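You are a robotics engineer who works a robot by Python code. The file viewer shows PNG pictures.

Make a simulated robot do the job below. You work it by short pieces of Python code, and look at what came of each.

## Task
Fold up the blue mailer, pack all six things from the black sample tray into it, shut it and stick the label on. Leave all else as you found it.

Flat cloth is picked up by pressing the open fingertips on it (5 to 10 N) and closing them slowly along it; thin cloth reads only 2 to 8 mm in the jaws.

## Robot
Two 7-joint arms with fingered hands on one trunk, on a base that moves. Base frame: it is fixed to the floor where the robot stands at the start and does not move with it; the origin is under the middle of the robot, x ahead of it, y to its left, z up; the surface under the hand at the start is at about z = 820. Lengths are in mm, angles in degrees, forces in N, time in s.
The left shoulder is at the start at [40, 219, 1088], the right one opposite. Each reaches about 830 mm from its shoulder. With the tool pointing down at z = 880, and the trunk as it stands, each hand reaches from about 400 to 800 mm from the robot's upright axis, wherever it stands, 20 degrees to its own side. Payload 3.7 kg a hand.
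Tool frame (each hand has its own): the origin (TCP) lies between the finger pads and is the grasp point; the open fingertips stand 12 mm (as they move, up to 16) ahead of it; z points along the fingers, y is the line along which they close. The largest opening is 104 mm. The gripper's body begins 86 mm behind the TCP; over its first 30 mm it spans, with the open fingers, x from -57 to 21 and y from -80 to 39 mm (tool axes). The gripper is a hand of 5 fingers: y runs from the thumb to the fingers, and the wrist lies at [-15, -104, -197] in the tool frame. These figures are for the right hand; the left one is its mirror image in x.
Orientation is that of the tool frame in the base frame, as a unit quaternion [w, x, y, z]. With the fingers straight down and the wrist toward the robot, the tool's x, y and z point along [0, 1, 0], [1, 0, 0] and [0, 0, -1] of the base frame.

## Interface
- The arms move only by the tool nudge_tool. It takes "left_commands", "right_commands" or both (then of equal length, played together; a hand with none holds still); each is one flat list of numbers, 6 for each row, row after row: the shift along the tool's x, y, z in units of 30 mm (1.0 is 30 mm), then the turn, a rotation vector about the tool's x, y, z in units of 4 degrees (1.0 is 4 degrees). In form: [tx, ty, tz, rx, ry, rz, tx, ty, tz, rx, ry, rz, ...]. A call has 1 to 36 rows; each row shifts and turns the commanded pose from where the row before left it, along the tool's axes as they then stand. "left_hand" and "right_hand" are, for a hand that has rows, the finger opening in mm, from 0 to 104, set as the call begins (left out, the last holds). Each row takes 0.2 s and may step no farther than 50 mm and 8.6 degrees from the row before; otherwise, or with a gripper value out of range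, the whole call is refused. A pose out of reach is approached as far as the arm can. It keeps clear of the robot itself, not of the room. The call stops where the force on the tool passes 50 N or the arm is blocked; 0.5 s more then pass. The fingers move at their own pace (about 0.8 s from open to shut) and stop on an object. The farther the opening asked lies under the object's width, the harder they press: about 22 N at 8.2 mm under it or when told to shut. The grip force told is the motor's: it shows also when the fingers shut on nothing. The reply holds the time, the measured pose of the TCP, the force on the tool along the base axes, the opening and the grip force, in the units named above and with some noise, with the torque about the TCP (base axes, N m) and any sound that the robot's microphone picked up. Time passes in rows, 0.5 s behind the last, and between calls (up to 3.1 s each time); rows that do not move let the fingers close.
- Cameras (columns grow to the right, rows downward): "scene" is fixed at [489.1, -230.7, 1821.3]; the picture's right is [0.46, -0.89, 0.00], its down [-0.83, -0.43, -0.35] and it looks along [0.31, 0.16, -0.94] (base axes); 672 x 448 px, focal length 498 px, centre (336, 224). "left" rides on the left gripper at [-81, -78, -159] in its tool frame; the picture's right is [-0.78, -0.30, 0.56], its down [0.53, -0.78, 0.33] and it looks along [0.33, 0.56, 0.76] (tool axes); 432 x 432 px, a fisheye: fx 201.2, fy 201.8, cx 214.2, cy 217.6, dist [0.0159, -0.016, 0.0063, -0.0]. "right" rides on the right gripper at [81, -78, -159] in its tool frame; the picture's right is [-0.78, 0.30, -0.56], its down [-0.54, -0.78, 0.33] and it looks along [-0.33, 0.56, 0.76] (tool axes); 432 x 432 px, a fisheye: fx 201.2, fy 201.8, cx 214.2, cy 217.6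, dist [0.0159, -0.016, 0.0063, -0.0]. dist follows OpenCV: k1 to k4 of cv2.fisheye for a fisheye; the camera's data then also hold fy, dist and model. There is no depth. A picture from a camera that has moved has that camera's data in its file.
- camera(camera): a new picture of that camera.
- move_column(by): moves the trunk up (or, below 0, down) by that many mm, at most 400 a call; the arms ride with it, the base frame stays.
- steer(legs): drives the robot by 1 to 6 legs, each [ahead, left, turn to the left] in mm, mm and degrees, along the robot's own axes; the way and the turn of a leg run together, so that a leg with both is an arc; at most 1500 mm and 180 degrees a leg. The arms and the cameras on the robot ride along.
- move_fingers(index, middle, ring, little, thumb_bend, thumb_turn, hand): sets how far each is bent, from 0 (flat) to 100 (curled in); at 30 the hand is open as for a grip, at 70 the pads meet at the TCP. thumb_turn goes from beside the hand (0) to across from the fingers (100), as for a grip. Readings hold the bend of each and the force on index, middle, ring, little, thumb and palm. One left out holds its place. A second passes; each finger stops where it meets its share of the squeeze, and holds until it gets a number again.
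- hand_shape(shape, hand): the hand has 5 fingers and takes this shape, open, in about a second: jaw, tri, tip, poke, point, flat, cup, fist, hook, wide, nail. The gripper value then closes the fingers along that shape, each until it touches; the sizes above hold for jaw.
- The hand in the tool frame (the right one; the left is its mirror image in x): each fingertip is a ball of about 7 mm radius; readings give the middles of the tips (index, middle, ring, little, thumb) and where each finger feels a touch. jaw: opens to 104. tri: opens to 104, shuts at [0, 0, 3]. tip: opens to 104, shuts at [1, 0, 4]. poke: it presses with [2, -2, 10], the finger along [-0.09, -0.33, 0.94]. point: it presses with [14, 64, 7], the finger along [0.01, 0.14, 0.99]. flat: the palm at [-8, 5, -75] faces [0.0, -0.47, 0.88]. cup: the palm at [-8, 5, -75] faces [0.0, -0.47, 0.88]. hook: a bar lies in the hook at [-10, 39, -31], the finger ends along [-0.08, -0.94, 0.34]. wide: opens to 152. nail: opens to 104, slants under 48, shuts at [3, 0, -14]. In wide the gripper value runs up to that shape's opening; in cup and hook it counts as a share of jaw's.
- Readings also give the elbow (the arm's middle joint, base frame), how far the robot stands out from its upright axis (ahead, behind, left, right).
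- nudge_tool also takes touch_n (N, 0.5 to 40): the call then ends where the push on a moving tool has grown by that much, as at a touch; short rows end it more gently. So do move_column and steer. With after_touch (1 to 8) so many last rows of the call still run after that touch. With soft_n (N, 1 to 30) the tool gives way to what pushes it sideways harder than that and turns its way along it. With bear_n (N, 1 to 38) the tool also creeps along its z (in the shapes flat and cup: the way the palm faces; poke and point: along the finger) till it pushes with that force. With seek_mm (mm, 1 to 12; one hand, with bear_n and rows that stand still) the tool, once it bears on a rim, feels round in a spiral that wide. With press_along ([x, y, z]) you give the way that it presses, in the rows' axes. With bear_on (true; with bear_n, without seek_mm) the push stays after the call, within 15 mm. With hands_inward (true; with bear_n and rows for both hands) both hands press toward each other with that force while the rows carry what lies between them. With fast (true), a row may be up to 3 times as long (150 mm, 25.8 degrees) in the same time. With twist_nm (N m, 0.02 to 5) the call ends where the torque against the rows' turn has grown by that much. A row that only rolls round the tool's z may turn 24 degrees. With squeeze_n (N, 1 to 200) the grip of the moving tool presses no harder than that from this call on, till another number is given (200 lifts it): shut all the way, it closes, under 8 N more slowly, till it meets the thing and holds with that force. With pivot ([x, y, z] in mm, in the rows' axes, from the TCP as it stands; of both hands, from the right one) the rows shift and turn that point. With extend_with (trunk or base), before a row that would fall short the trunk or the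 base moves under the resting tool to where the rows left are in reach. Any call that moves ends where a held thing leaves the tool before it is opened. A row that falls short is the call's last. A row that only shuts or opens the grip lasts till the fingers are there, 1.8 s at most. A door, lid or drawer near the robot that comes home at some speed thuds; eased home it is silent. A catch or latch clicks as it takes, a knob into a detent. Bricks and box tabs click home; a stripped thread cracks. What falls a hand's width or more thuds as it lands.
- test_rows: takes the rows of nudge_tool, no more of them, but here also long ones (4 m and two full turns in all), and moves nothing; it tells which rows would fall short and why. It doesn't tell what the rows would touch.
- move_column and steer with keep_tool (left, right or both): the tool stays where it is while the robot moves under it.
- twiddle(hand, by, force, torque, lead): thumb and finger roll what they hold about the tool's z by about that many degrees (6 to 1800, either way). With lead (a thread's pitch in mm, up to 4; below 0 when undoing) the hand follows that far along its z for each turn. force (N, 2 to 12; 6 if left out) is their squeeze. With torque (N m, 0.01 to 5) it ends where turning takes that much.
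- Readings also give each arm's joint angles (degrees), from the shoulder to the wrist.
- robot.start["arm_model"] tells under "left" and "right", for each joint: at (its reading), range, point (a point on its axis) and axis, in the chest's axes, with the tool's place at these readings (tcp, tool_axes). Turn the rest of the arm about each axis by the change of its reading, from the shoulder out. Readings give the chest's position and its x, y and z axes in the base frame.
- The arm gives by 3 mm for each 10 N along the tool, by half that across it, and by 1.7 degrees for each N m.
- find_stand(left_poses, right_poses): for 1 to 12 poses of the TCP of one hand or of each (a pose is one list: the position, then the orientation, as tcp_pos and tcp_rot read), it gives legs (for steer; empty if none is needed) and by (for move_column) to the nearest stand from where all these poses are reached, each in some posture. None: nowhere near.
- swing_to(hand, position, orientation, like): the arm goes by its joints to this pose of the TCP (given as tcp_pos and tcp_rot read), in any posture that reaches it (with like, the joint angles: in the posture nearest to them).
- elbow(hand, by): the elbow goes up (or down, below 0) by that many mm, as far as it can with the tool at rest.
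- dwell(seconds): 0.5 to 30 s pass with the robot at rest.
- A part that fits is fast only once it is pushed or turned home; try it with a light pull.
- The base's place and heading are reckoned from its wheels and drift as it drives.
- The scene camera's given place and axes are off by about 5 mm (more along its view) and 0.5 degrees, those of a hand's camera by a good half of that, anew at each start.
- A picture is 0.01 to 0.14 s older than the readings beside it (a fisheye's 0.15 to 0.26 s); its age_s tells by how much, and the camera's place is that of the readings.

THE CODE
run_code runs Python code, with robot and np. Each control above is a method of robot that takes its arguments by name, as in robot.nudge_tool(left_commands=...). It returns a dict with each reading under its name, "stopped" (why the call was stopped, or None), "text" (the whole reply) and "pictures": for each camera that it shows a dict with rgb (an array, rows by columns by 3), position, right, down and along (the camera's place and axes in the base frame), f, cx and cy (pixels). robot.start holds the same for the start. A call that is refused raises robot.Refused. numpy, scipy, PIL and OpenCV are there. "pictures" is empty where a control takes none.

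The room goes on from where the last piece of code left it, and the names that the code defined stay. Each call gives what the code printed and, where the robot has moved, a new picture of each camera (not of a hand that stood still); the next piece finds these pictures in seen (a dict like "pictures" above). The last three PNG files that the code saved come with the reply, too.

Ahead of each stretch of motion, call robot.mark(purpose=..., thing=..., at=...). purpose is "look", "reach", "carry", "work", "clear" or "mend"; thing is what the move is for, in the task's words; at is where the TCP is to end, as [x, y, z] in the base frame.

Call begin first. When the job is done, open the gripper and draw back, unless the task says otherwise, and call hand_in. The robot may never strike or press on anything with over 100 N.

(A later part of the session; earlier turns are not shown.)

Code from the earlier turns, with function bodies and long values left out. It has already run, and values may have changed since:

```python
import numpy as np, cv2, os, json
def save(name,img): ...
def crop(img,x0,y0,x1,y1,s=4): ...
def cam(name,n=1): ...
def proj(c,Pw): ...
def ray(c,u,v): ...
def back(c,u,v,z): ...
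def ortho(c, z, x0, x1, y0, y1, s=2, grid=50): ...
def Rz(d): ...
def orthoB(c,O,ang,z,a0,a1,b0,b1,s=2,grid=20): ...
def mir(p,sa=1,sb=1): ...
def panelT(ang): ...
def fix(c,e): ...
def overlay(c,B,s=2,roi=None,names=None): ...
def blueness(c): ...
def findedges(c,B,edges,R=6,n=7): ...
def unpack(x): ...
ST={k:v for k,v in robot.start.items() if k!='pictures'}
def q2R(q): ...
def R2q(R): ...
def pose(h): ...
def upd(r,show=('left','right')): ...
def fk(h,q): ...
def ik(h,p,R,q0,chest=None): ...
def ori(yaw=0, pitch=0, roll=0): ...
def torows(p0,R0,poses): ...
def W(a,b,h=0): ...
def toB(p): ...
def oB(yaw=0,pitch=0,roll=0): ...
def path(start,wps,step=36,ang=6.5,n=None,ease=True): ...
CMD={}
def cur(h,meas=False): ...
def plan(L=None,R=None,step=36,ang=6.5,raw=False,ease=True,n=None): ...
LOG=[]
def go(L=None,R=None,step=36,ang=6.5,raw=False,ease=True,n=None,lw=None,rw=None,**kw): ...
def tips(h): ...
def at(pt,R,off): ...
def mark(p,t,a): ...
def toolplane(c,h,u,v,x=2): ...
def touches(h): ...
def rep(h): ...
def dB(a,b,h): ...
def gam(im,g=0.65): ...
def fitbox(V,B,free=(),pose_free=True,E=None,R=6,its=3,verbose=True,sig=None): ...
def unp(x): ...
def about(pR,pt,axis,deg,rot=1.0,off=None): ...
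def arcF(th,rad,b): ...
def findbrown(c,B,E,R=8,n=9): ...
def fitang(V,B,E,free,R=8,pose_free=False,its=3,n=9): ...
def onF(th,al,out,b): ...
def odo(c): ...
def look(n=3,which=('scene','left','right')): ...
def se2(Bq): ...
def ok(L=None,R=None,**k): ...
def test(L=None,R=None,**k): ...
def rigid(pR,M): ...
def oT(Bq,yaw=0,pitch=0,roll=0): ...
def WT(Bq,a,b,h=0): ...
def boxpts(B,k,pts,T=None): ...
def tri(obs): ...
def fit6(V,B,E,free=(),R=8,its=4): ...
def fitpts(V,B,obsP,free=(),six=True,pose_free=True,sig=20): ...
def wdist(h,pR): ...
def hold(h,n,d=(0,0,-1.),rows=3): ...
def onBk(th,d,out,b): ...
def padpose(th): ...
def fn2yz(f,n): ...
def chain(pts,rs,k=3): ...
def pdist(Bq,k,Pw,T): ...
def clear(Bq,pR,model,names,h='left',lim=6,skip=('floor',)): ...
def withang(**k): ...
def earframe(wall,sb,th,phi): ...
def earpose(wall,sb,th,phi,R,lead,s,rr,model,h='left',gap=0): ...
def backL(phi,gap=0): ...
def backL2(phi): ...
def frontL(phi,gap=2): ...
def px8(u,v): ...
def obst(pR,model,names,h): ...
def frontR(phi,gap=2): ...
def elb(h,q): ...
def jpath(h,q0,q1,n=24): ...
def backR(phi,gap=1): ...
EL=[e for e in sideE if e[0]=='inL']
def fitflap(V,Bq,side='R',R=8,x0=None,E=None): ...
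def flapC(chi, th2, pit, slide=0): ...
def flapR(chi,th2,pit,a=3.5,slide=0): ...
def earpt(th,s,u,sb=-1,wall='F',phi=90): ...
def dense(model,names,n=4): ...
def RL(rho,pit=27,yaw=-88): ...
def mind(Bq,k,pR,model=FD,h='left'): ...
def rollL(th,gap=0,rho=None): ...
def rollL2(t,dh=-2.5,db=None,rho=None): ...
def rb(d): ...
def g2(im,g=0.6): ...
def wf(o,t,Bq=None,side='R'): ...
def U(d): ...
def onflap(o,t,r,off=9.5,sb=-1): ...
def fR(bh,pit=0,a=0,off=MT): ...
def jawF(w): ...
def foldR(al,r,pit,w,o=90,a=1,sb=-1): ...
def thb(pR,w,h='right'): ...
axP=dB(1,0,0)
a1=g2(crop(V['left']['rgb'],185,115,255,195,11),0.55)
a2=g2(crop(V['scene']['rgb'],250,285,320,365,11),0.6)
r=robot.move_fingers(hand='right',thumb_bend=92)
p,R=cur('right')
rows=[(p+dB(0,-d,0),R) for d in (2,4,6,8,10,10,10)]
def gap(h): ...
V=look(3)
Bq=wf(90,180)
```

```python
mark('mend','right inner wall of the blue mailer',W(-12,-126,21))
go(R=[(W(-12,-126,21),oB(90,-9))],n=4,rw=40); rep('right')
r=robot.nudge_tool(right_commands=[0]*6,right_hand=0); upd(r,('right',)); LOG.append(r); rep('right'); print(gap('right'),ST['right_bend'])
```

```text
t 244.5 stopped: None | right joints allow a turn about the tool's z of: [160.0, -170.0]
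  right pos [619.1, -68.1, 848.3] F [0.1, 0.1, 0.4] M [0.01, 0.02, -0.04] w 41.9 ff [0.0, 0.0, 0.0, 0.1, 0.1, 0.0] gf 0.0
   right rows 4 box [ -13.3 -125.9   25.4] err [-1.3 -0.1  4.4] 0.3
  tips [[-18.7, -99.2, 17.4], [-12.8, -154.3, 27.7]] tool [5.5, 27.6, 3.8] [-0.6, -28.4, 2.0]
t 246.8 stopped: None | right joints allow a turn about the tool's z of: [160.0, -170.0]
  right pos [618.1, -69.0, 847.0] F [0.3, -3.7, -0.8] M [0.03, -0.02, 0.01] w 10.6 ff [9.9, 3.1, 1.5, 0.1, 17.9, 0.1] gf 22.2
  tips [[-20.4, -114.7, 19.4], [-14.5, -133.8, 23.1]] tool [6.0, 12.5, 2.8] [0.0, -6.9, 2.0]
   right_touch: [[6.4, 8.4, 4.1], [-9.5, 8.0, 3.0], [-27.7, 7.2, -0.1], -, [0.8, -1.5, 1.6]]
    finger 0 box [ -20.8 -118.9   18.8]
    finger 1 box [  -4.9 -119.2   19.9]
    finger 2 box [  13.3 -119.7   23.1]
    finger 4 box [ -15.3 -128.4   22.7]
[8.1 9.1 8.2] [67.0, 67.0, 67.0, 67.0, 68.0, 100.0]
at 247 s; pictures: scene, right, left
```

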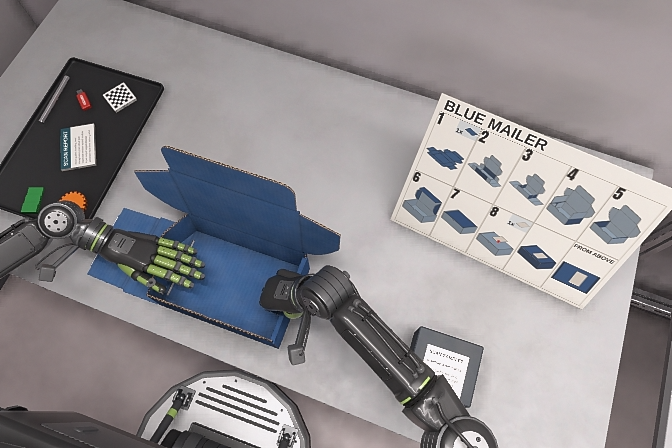

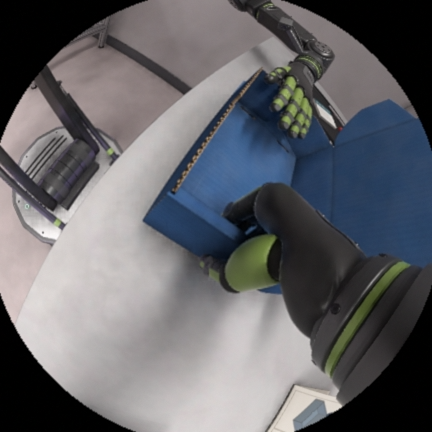

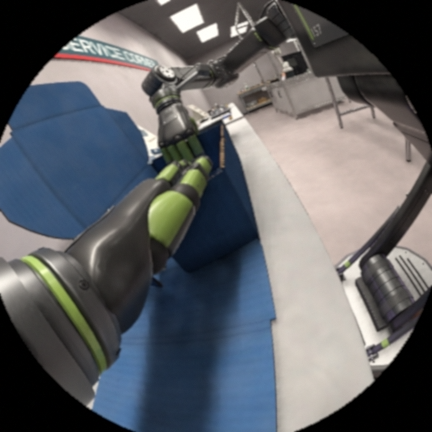

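```python
print(LOG[-1]['text']); print([k for k in ST if k not in LOG[0]])
```

```text
clock: 246.8
left_tcp_pos: [552.7, 184.3, 830.2]
left_tcp_rot: [0.248, 0.958, 0.116, -0.082]
left_wrist_force: [0.9, 1.6, 28.3]
left_mean force: [1.25, 1.12, 28.78]
left_still pressing with: 28
left_moment: [-0.13, 0.28, 0.09]
left_grip_width: 96.0
left_finger_force: 0.0
left_shape: flat
left_bend: [1.0, 0.0, 0.0, 0.0, 70.0, 0.0]
left_finger forces: [0.1, 0.1, 0.0, 1.1, 25.8, 1.8]
left_fingertips: [[-12.0, 96.2, -24.9], [11.4, 105.8, -19.1], [32.9, 96.5, -24.1], [55.0, 75.4, -36.3], [-36.8, 58.2, -47.0]]
left_touch: [-, -, -, [53.1, 17.5, -76.8], [-30.4, 31.6, -55.1]]
left_joint angles: [27.9, 56.1, -36.4, 109.6, 119.5, -63.5, -55.1]
left_elbow: [291.9, 496.9, 925.6]
right_tcp_pos: [618.1, -69.0, 847.0]
right_tcp_rot: [0.006, -0.073, 0.994, -0.075]
right_wrist_force: [0.3, -3.7, -0.8]
right_mean force: [-0.26, 0.33, 0.07]
right_moment: [0.03, -0.02, 0.01]
right_grip_width: 10.6
right_finger_force: 22.2
right_shape: jaw
right_bend: [67.0, 67.0, 67.0, 67.0, 68.0, 100.0]
right_finger forces: [9.9, 3.1, 1.5, 0.1, 17.9, 0.1]
right_fingertips: [[6.0, 12.5, 2.8], [-9.9, 13.5, 1.8], [-28.0, 12.5, 0.9], [-42.8, 13.0, -12.0], [0.0, -6.9, 2.0]]
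right_touch: [[6.4, 8.4, 4.1], [-9.5, 8.0, 3.0], [-27.7, 7.2, -0.1], -, [0.8, -1.5, 1.6]]
right_joint angles: [74.2, 51.5, -76.0, 116.2, 95.0, -70.4, -28.4]
right_elbow: [532.8, -409.8, 1032.1]
right joints allow a turn about the tool's z of: [160.0, -170.0]
trunk travel left (down, up): [-319.0, 152.0]
robot x, y, heading: [221.0, 6.0, 8.6]
stands out: [444.0, 389.0, 554.0, 525.0]
chest position: [222.0, 2.3, 1082.7]
chest axes: [[0.989, 0.148, 0.0007], [-0.148, 0.989, 0.0007], [-0.0006, -0.0008, 1.0]]
['arm_model', 'left_touch', 'stopped in row 7 (left hand)', 'left_mean force', 'left_still pressing with', 'right_mean force', 'stopped in row 11 (right hand)', 'right_touch', 'stopped in row 7 (right hand)', 'left hand out of reach, approached as far as the arm can', 'stopped in row 4 (left hand)', 'cut short', 'stopped in row 9 (right hand)', 'right_still pressing with', 'stopped in row 6 (left hand)', 'stopped in row 6 (right hand)', 'stopped in row 8 (left hand)']
at 247 s; pictures: none, as the robot has not moved
```

```python
CMD.pop('right',None); s0=pose('right'); piv=s0[0]+s0[1]@np.array([0,-6.9,2.])
rows=[]
for d,t in ((1.5,-1),(3,-2),(4.5,-3),(6,-4),(7.5,-4),(9,-4)):
    q=about(s0,piv,axP,t); rows.append((q[0]+dB(0,-d*0.25,-d),q[1]))
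mark('work','right inner wall of the blue mailer (press its top down)',rows[-1][0])
go(R=rows,raw=True,touch_n=30); rep('right'); print(gap('right'),ST['right_bend'])
```

```text
t 248.5 stopped: None | right joints allow a turn about the tool's z of: [160.0, -170.0]
  right pos [619.4, -69.4, 842.5] F [-0.9, -2.2, 16.1] M [0.14, 0.05, 0.04] w 10.3 ff [11.5, 3.9, 1.8, 0.0, 19.8, 0.1] gf 22.0
   right rows 6 box [ -13.2 -127.2   19.6] err [1.  1.8 5. ] 0.7
  tips [[-19.1, -115.6, 14.2], [-13.2, -134.4, 19.1]] tool [6.0, 12.5, 2.8] [0.0, -6.9, 2.0]
   right_touch: [[6.0, 7.1, 4.4], [-10.2, 7.3, 4.0], [-27.8, 6.9, 0.0], -, [-0.2, -2.9, 1.1]]
    finger 0 box [ -19.1 -121.2   13.7]
    finger 1 box [  -2.9 -121.    14.2]
    finger 2 box [  14.6 -120.6   18.4]
    finger 4 box [ -13.  -130.3   19.1]
[7.8 6.6 8.2] [68.0, 67.0, 68.0, 67.0, 69.0, 100.0]
at 249 s; pictures: scene, right
```

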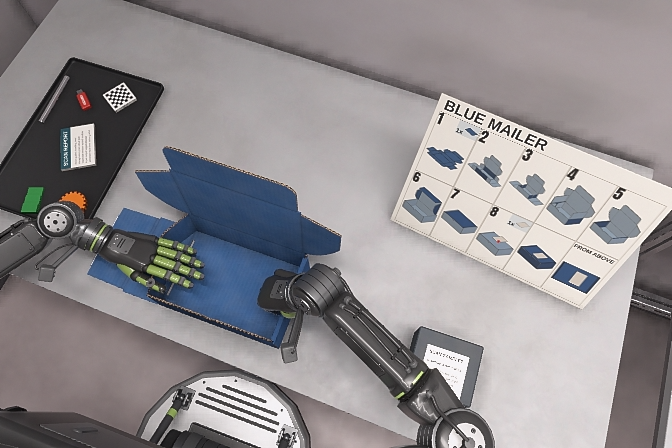

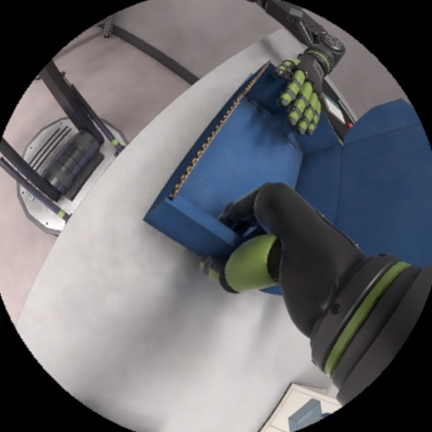

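```python
Vprev=V; V=look(12)
a1=g2(crop(V['right']['rgb'],135,160,235,260,8),0.55); a0=g2(crop(Vprev['right']['rgb'],145,140,245,240,8),0.55)
save('a.png',np.hstack([a0,a1]))
save('b.png',np.hstack([g2(crop(V['left']['rgb'],175,105,245,185,11),0.55),g2(crop(V['scene']['rgb'],250,285,320,365,11),0.6)]))
```

```text
at 249 s; pictures: a.png, b.png
```

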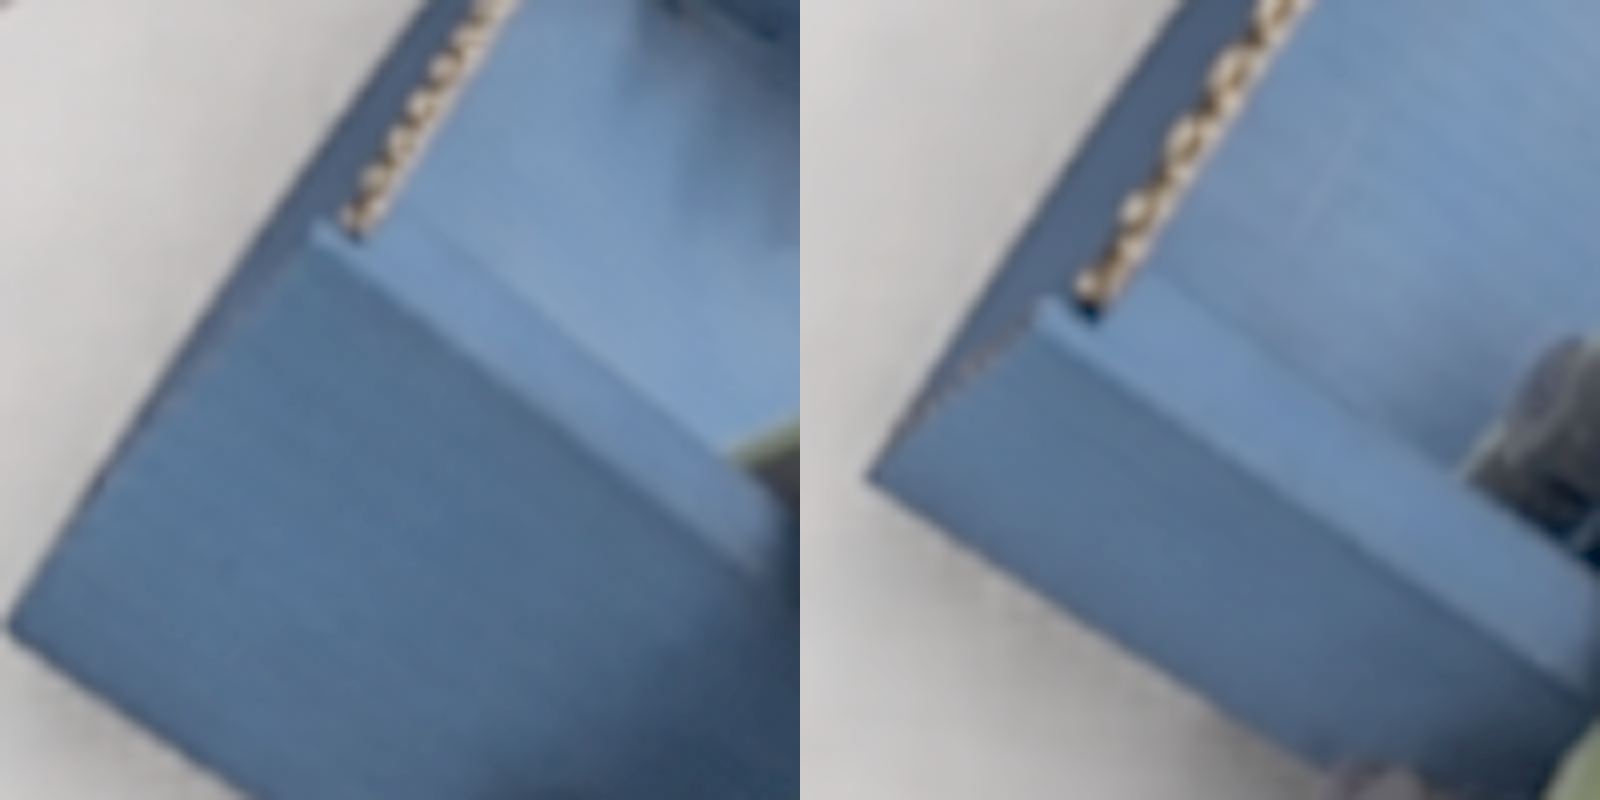

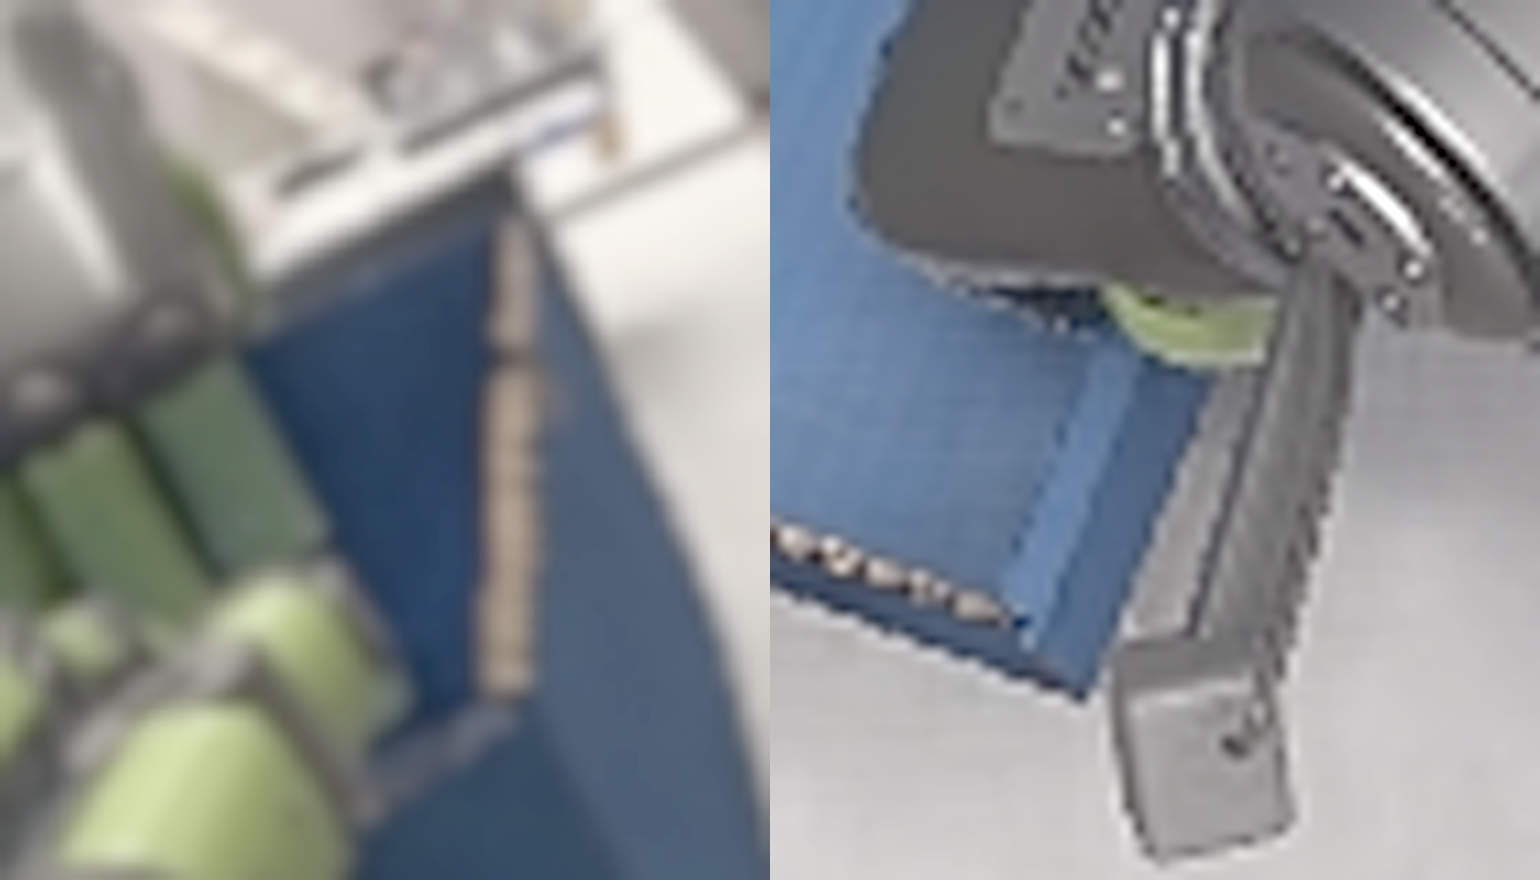

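```python
CMD.pop('right',None); p,R=pose('right'); CMD['right']=(p+dB(-1,-1.8,-5),R)
upd(robot.nudge_tool(right_commands=[0]*6,right_hand=28),('right',))
mark('work','right inner wall of the blue mailer (press its top down)',W(-8,-127,90))
go(R=[(W(-12,-126.5,60),oB(90,-6)),(W(-9,-126.5,103),oB(90,0))],step=22)
V=look(4); save('a.png',np.hstack([g2(crop(V['left']['rgb'],155,95,245,185,9),0.55),g2(crop(V['scene']['rgb'],240,250,330,340,9),0.6)]))
Bq=fitbox({'scene':V['scene']},wf(90,180),E=EL+[('outR',(-80,-129),(80,-129))],R=8)
save('b.png',overlay(V['right'],wf(90,180,Bq),3,(100,100,400,400)))
```

```text
t 251.9 stopped: None | right joints allow a turn about the tool's z of: [160.0, -170.0]
  right pos [619.8, -68.4, 843.7] F [-0.1, -0.5, 0.0] M [0.03, -0.01, 0.05] w 28.2 ff [0.0, 0.0, 0.0, 0.0, 0.0, 0.0] gf 0.0
t 253.6 stopped: None | right joints allow a turn about the tool's z of: [210.0, -160.0]
  right pos [624.1, -66.2, 925.1] F [-0.2, 0.5, -0.3] M [0.04, 0.0, 0.02] w 28.2 ff [0.0, 0.0, 0.0, 0.1, 0.1, 0.0] gf 0.0
   right rows 6 box [  -8.1 -124.8  102.2] err [ 0.6  1.8 -0.8] 0.8
{'scene': 14} cost 0.2 [611.59  51.25   7.81]
at 254 s; pictures: scene, right, a.png, b.png
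```

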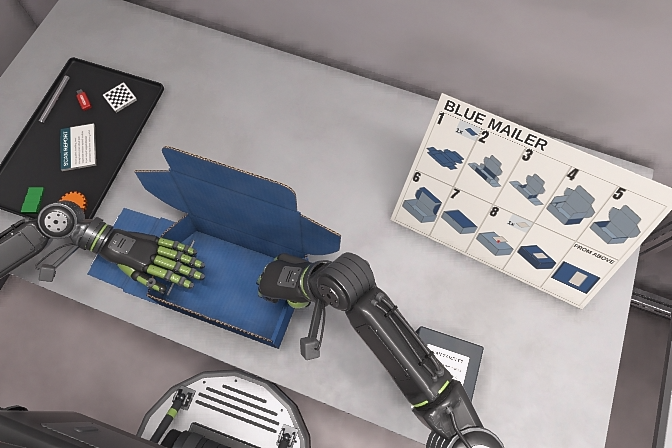

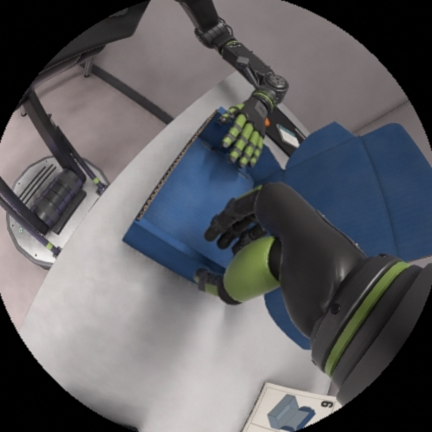

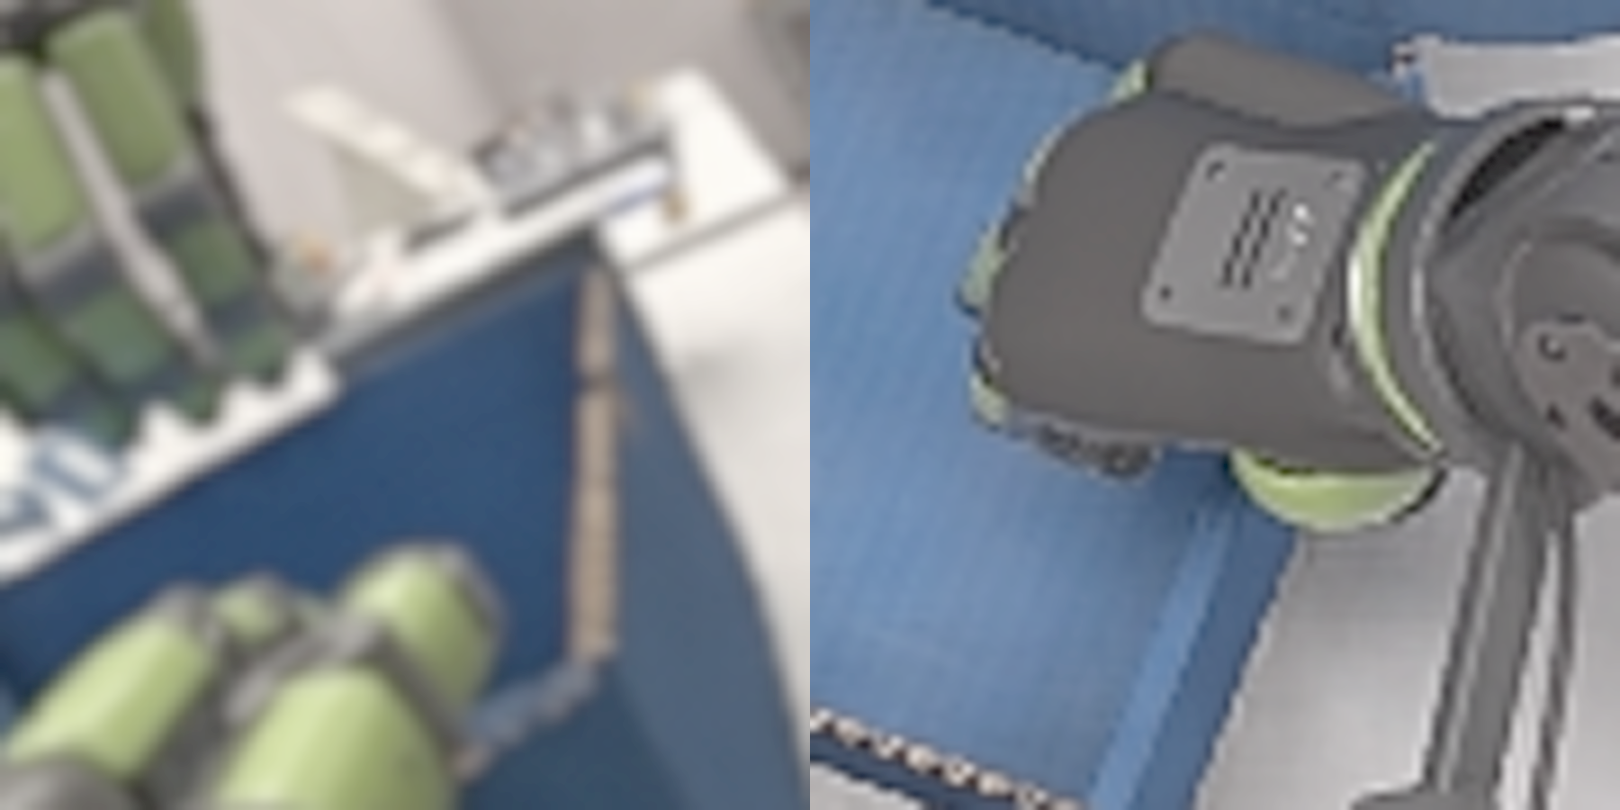

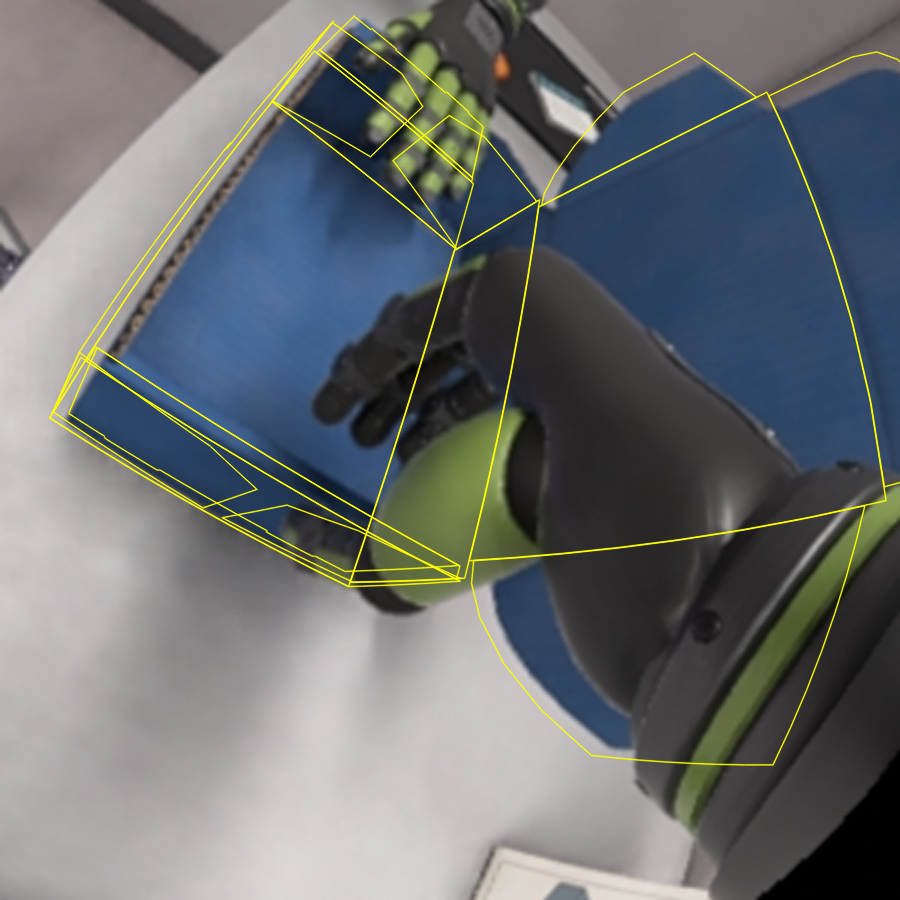

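```python
CMD.pop('right',None); R9=oB(90,0)
go(R=[(W(-8,-129,98),R9)],n=2,ease=False,rw=0)
go(R=[(W(-8,-129,80),R9)],step=2,ease=False,touch_n=28); rep('right')
```

```text
t 254.8 stopped: None | right joints allow a turn about the tool's z of: [210.0, -160.0]
  right pos [625.1, -70.4, 921.5] F [0.6, -0.1, -1.5] M [-0.04, 0.0, 0.02] w 2.4 ff [0.0, 0.1, 0.1, 0.0, 0.0, 0.1] gf 0.0
   right rows 2 box [  -7.7 -129.1   98.6] err [ 0.3 -0.   0.6] 0.1
t 257.1 stopped: None | right joints allow a turn about the tool's z of: [170.0, -160.0]
  right pos [624.4, -67.7, 915.2] F [-0.6, 1.9, 25.3] M [0.04, 0.11, -0.02] w 0.2 ff [34.6, 0.0, 0.1, 0.0, 0.1, 0.0] gf 22.1
   right rows 9 box [  -8.  -126.3   92.3] err [-0.4  2.7 12.3] 0.8
  tips [[-16.5, -127.0, 90.1], [-7.3, -126.5, 92.5]] tool [8.5, -0.7, 2.1] [-0.7, -0.2, -0.2]
   right_touch: [[4.0, 1.2, 6.9], -, -, -, -]
    finger 0 box [ -12.  -125.    85.4]
at 257 s; pictures: scene, right
```

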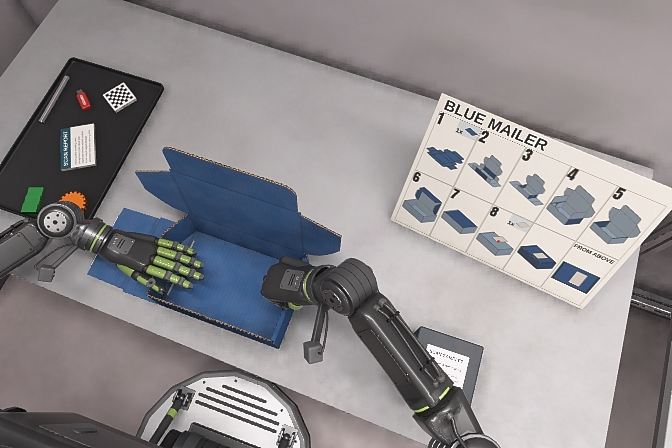

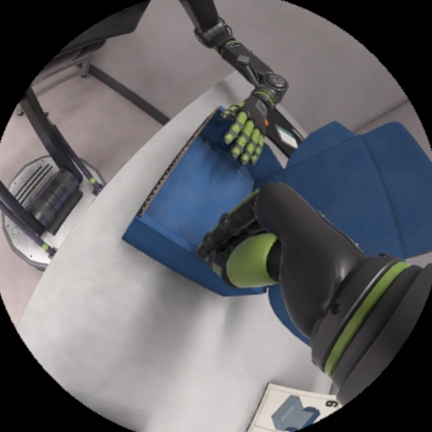

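```python
print([k for k in ST if k not in LOG[0] and 'stopped' not in k])
Rh=oB(90,-20)
wp=[(W(-8,-126,108),R9),(W(-8,-85,104),oB(90,-7)),(W(-8,-48,60),oB(90,-17)),(W(-8,-42,22),Rh)]
assert ok(R=wp)
mark('reach','floor of the blue mailer (hold it down)',W(-8,-42,12))
go(R=wp,step=22,rw=6); rep('right')
V=look(12)
Bs=fitbox({'scene':V['scene']},wf(90,180),E=EL+[('outR',(-80,-129),(80,-129))],R=8)
save('a.png',g2(crop(V['right']['rgb'],90,180,290,380,6),0.55)); save('b.png',overlay(V['right'],wf(90,180,Bs),6,(90,180,290,380)))
```

```text
['arm_model', 'left_touch', 'left_mean force', 'left_still pressing with', 'right_mean force', 'right_touch', 'left hand out of reach, approached as far as the arm can', 'cut short', 'right_still pressing with']
6 rows: every row is in reach
t 259.2 stopped: None | right joints allow a turn about the tool's z of: [170.0, -160.0]
  right pos [612.9, 15.1, 834.9] F [1.5, 1.3, 8.7] M [0.06, -0.01, 0.05] w 5.2 ff [4.8, 3.4, 0.0, 0.0, 0.0, 0.0] gf 0.1
   right rows 8 box [ -6.9 -42.7  12. ] err [  1.2  -0.5 -10. ] 0.5
  tips [[-13.4, -38.0, 8.3], [-6.6, -54.2, 12.8]] tool [6.5, 5.7, 1.8] [-0.2, -11.1, 3.2]
   right_touch: [[5.2, 7.5, 10.2], [-8.9, 11.7, 8.9], -, -, -]
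    finger 0 box [-12.1 -39.2  -0.2]
    finger 1 box [  2.  -34.8  -0.5]
{'scene': 15} cost 0.2 [611.61  53.73   7.88]
at 259 s; pictures: scene, right, a.png, b.png
```

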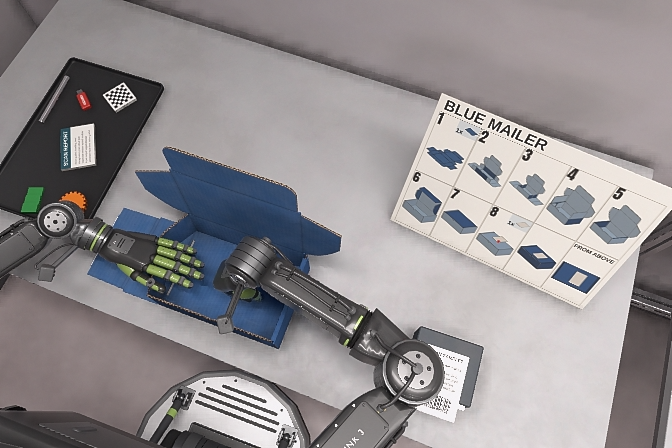

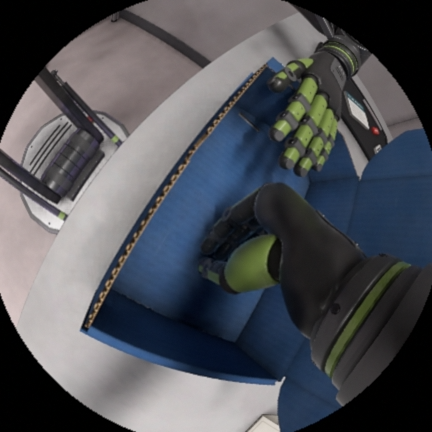

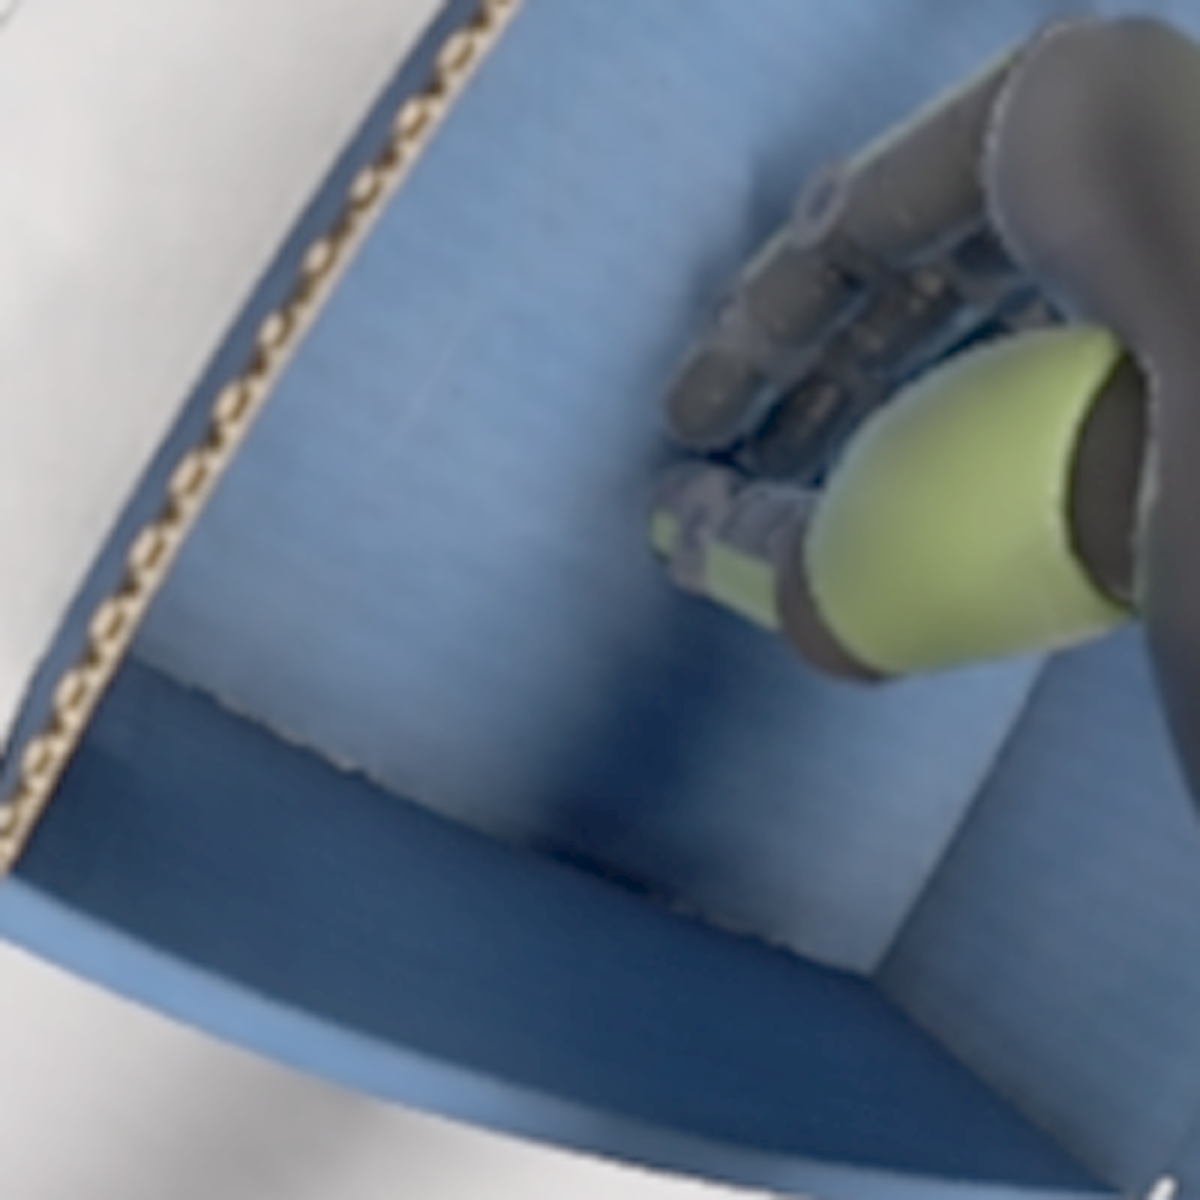

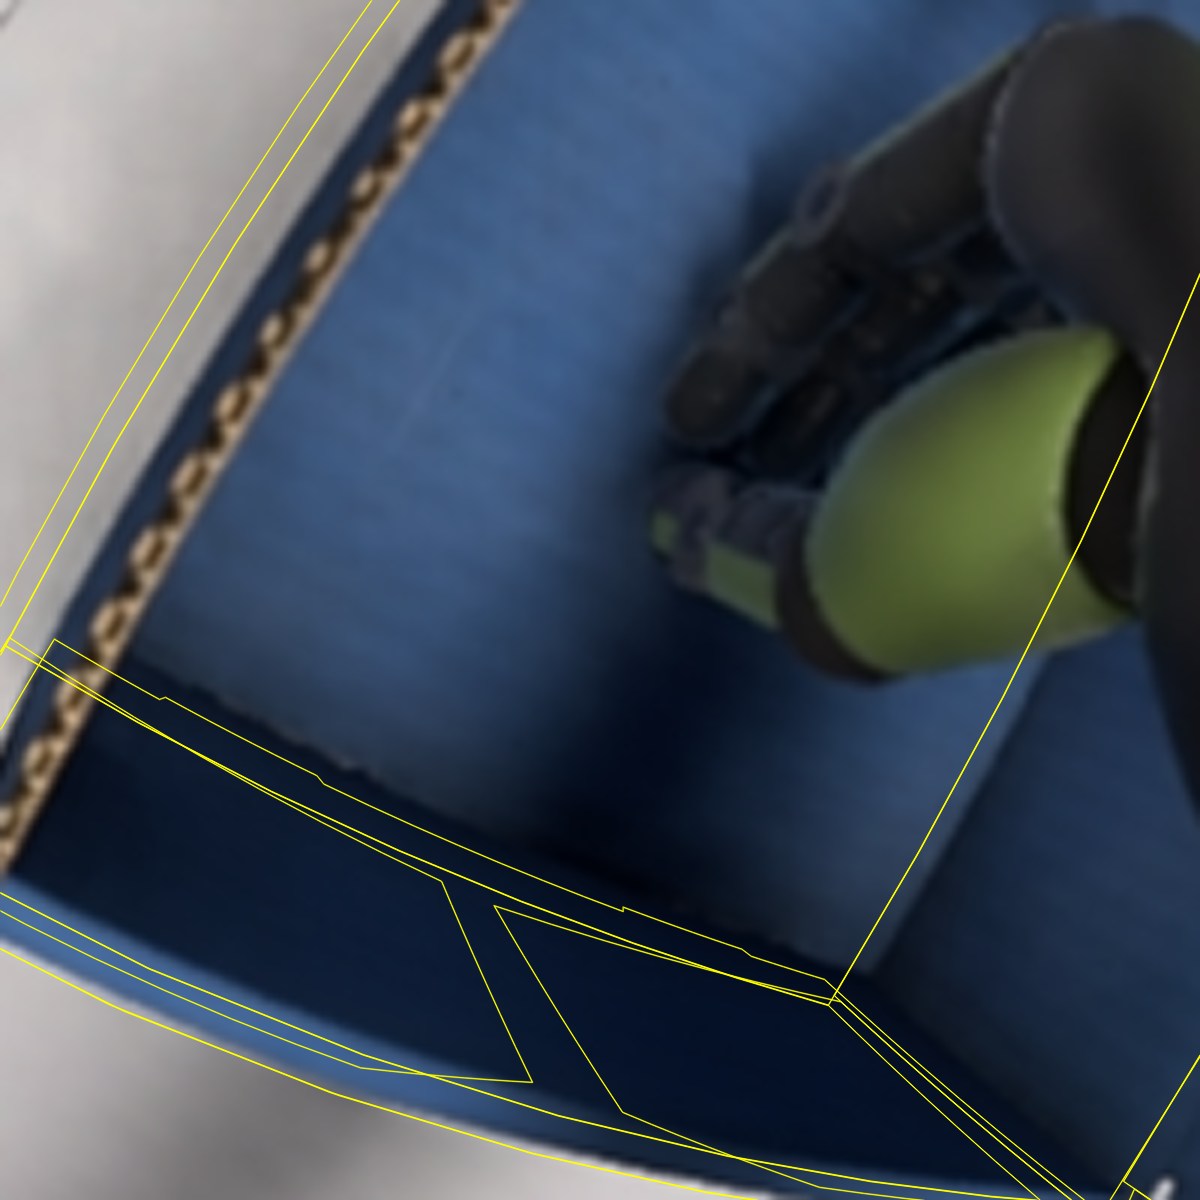

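```python
ims=[robot.camera(camera='right')['pictures']['right']['rgb'].astype(np.float32) for i in range(30)]
m=np.mean(ims,0)
def enh(im,x0,y0,x1,y1,s,lo=None,hi=None):
    c=im[y0:y1,x0:x1].astype(np.float32); lo=np.percentile(c,0.5) if lo is None else lo; hi=np.percentile(c,99.5) if hi is None else hi
    c=np.clip((c-lo)/(hi-lo),0,1)**0.8*255; return cv2.resize(c.astype(np.uint8),None,fx=s,fy=s,interpolation=cv2.INTER_CUBIC)
save('a.png',np.hstack([enh(m,113,280,163,320,17),enh(m,187,312,237,352,17)]))
c=dict(V['right']); 
# rectified view of the floor strip along the foot
aa=np.arange(-85,85,.15); bb=np.arange(-100,-130,-.15); A,Bb=np.meshgrid(aa,bb)
P=np.array([W(a_,b_,0) for a_,b_ in zip(A.ravel(),Bb.ravel())]); uv=proj(c,P).reshape(*A.shape,2).astype(np.float32)
o=cv2.remap(m,uv[...,0],uv[...,1],cv2.INTER_CUBIC)
aa2=np.arange(-85,85,.15); bb=np.arange(140,110,-.15); A,Bb=np.meshgrid(aa2,bb)
P=np.array([W(a_,b_,0) for a_,b_ in zip(A.ravel(),Bb.ravel())]); uv=proj(c,P).reshape(*A.shape,2).astype(np.float32)
o2=cv2.remap(m,uv[...,0],uv[...,1],cv2.INTER_CUBIC)
save('b.png',np.vstack([np.uint8(np.clip(o/90,0,1)**.8*255),np.uint8(np.clip(o2/130,0,1)**.8*255)]))
```

```text
at 259 s; pictures: a.png, b.png
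```

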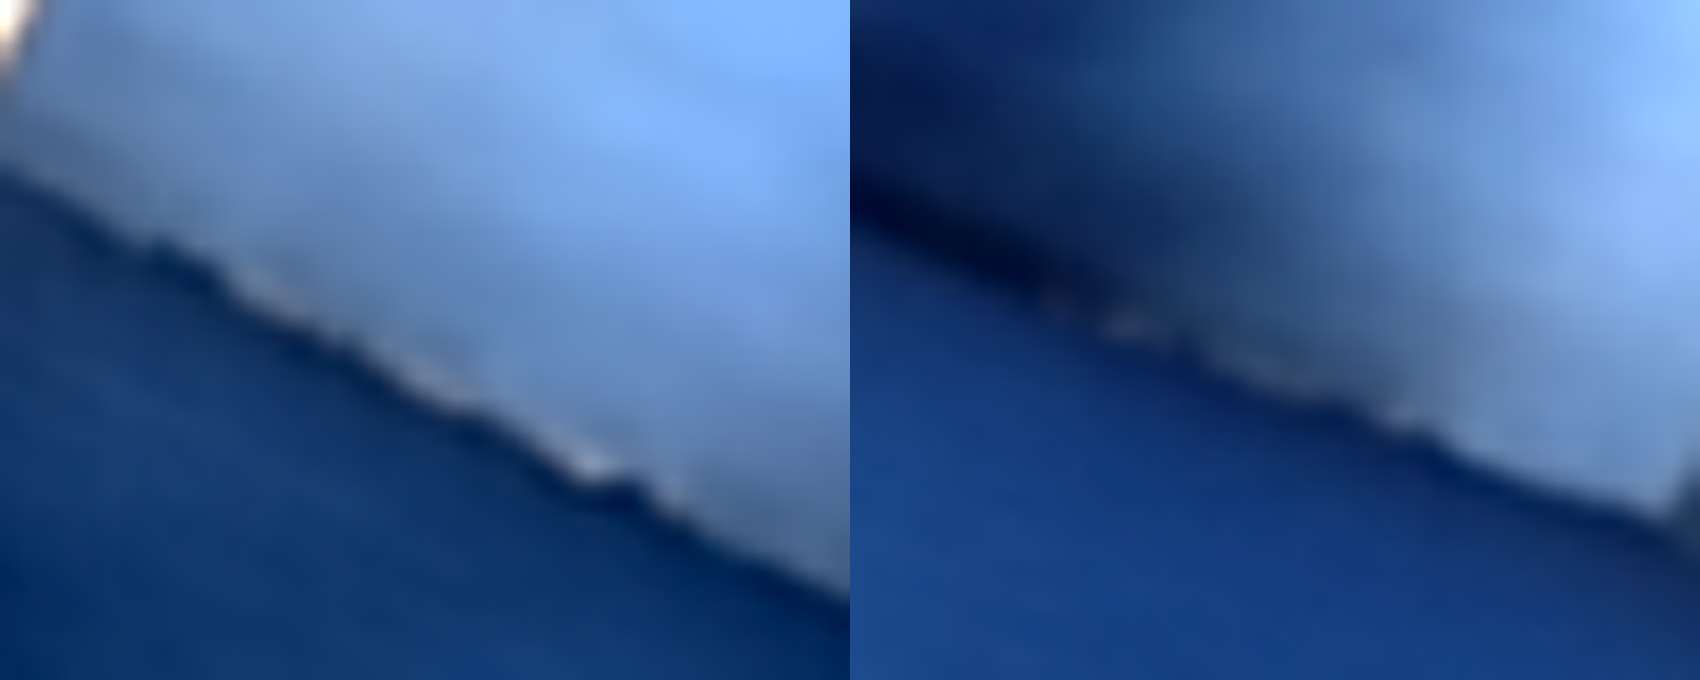

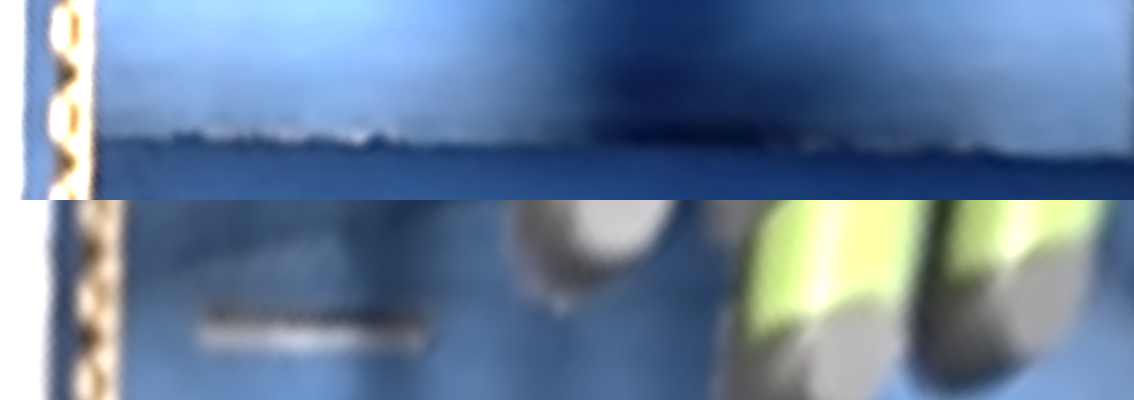

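```python
save('a.png',np.hstack([enh(m,72,305,117,350,19,0,220),enh(m,250,360,295,405,19,0,220)]))
ml=np.mean([robot.camera(camera='left')['pictures']['left']['rgb'].astype(np.float32) for i in range(20)],0)
save('b.png',enh(ml,140,100,250,180,12,0,200))
```

```text
at 259 s; pictures: a.png, b.png
```

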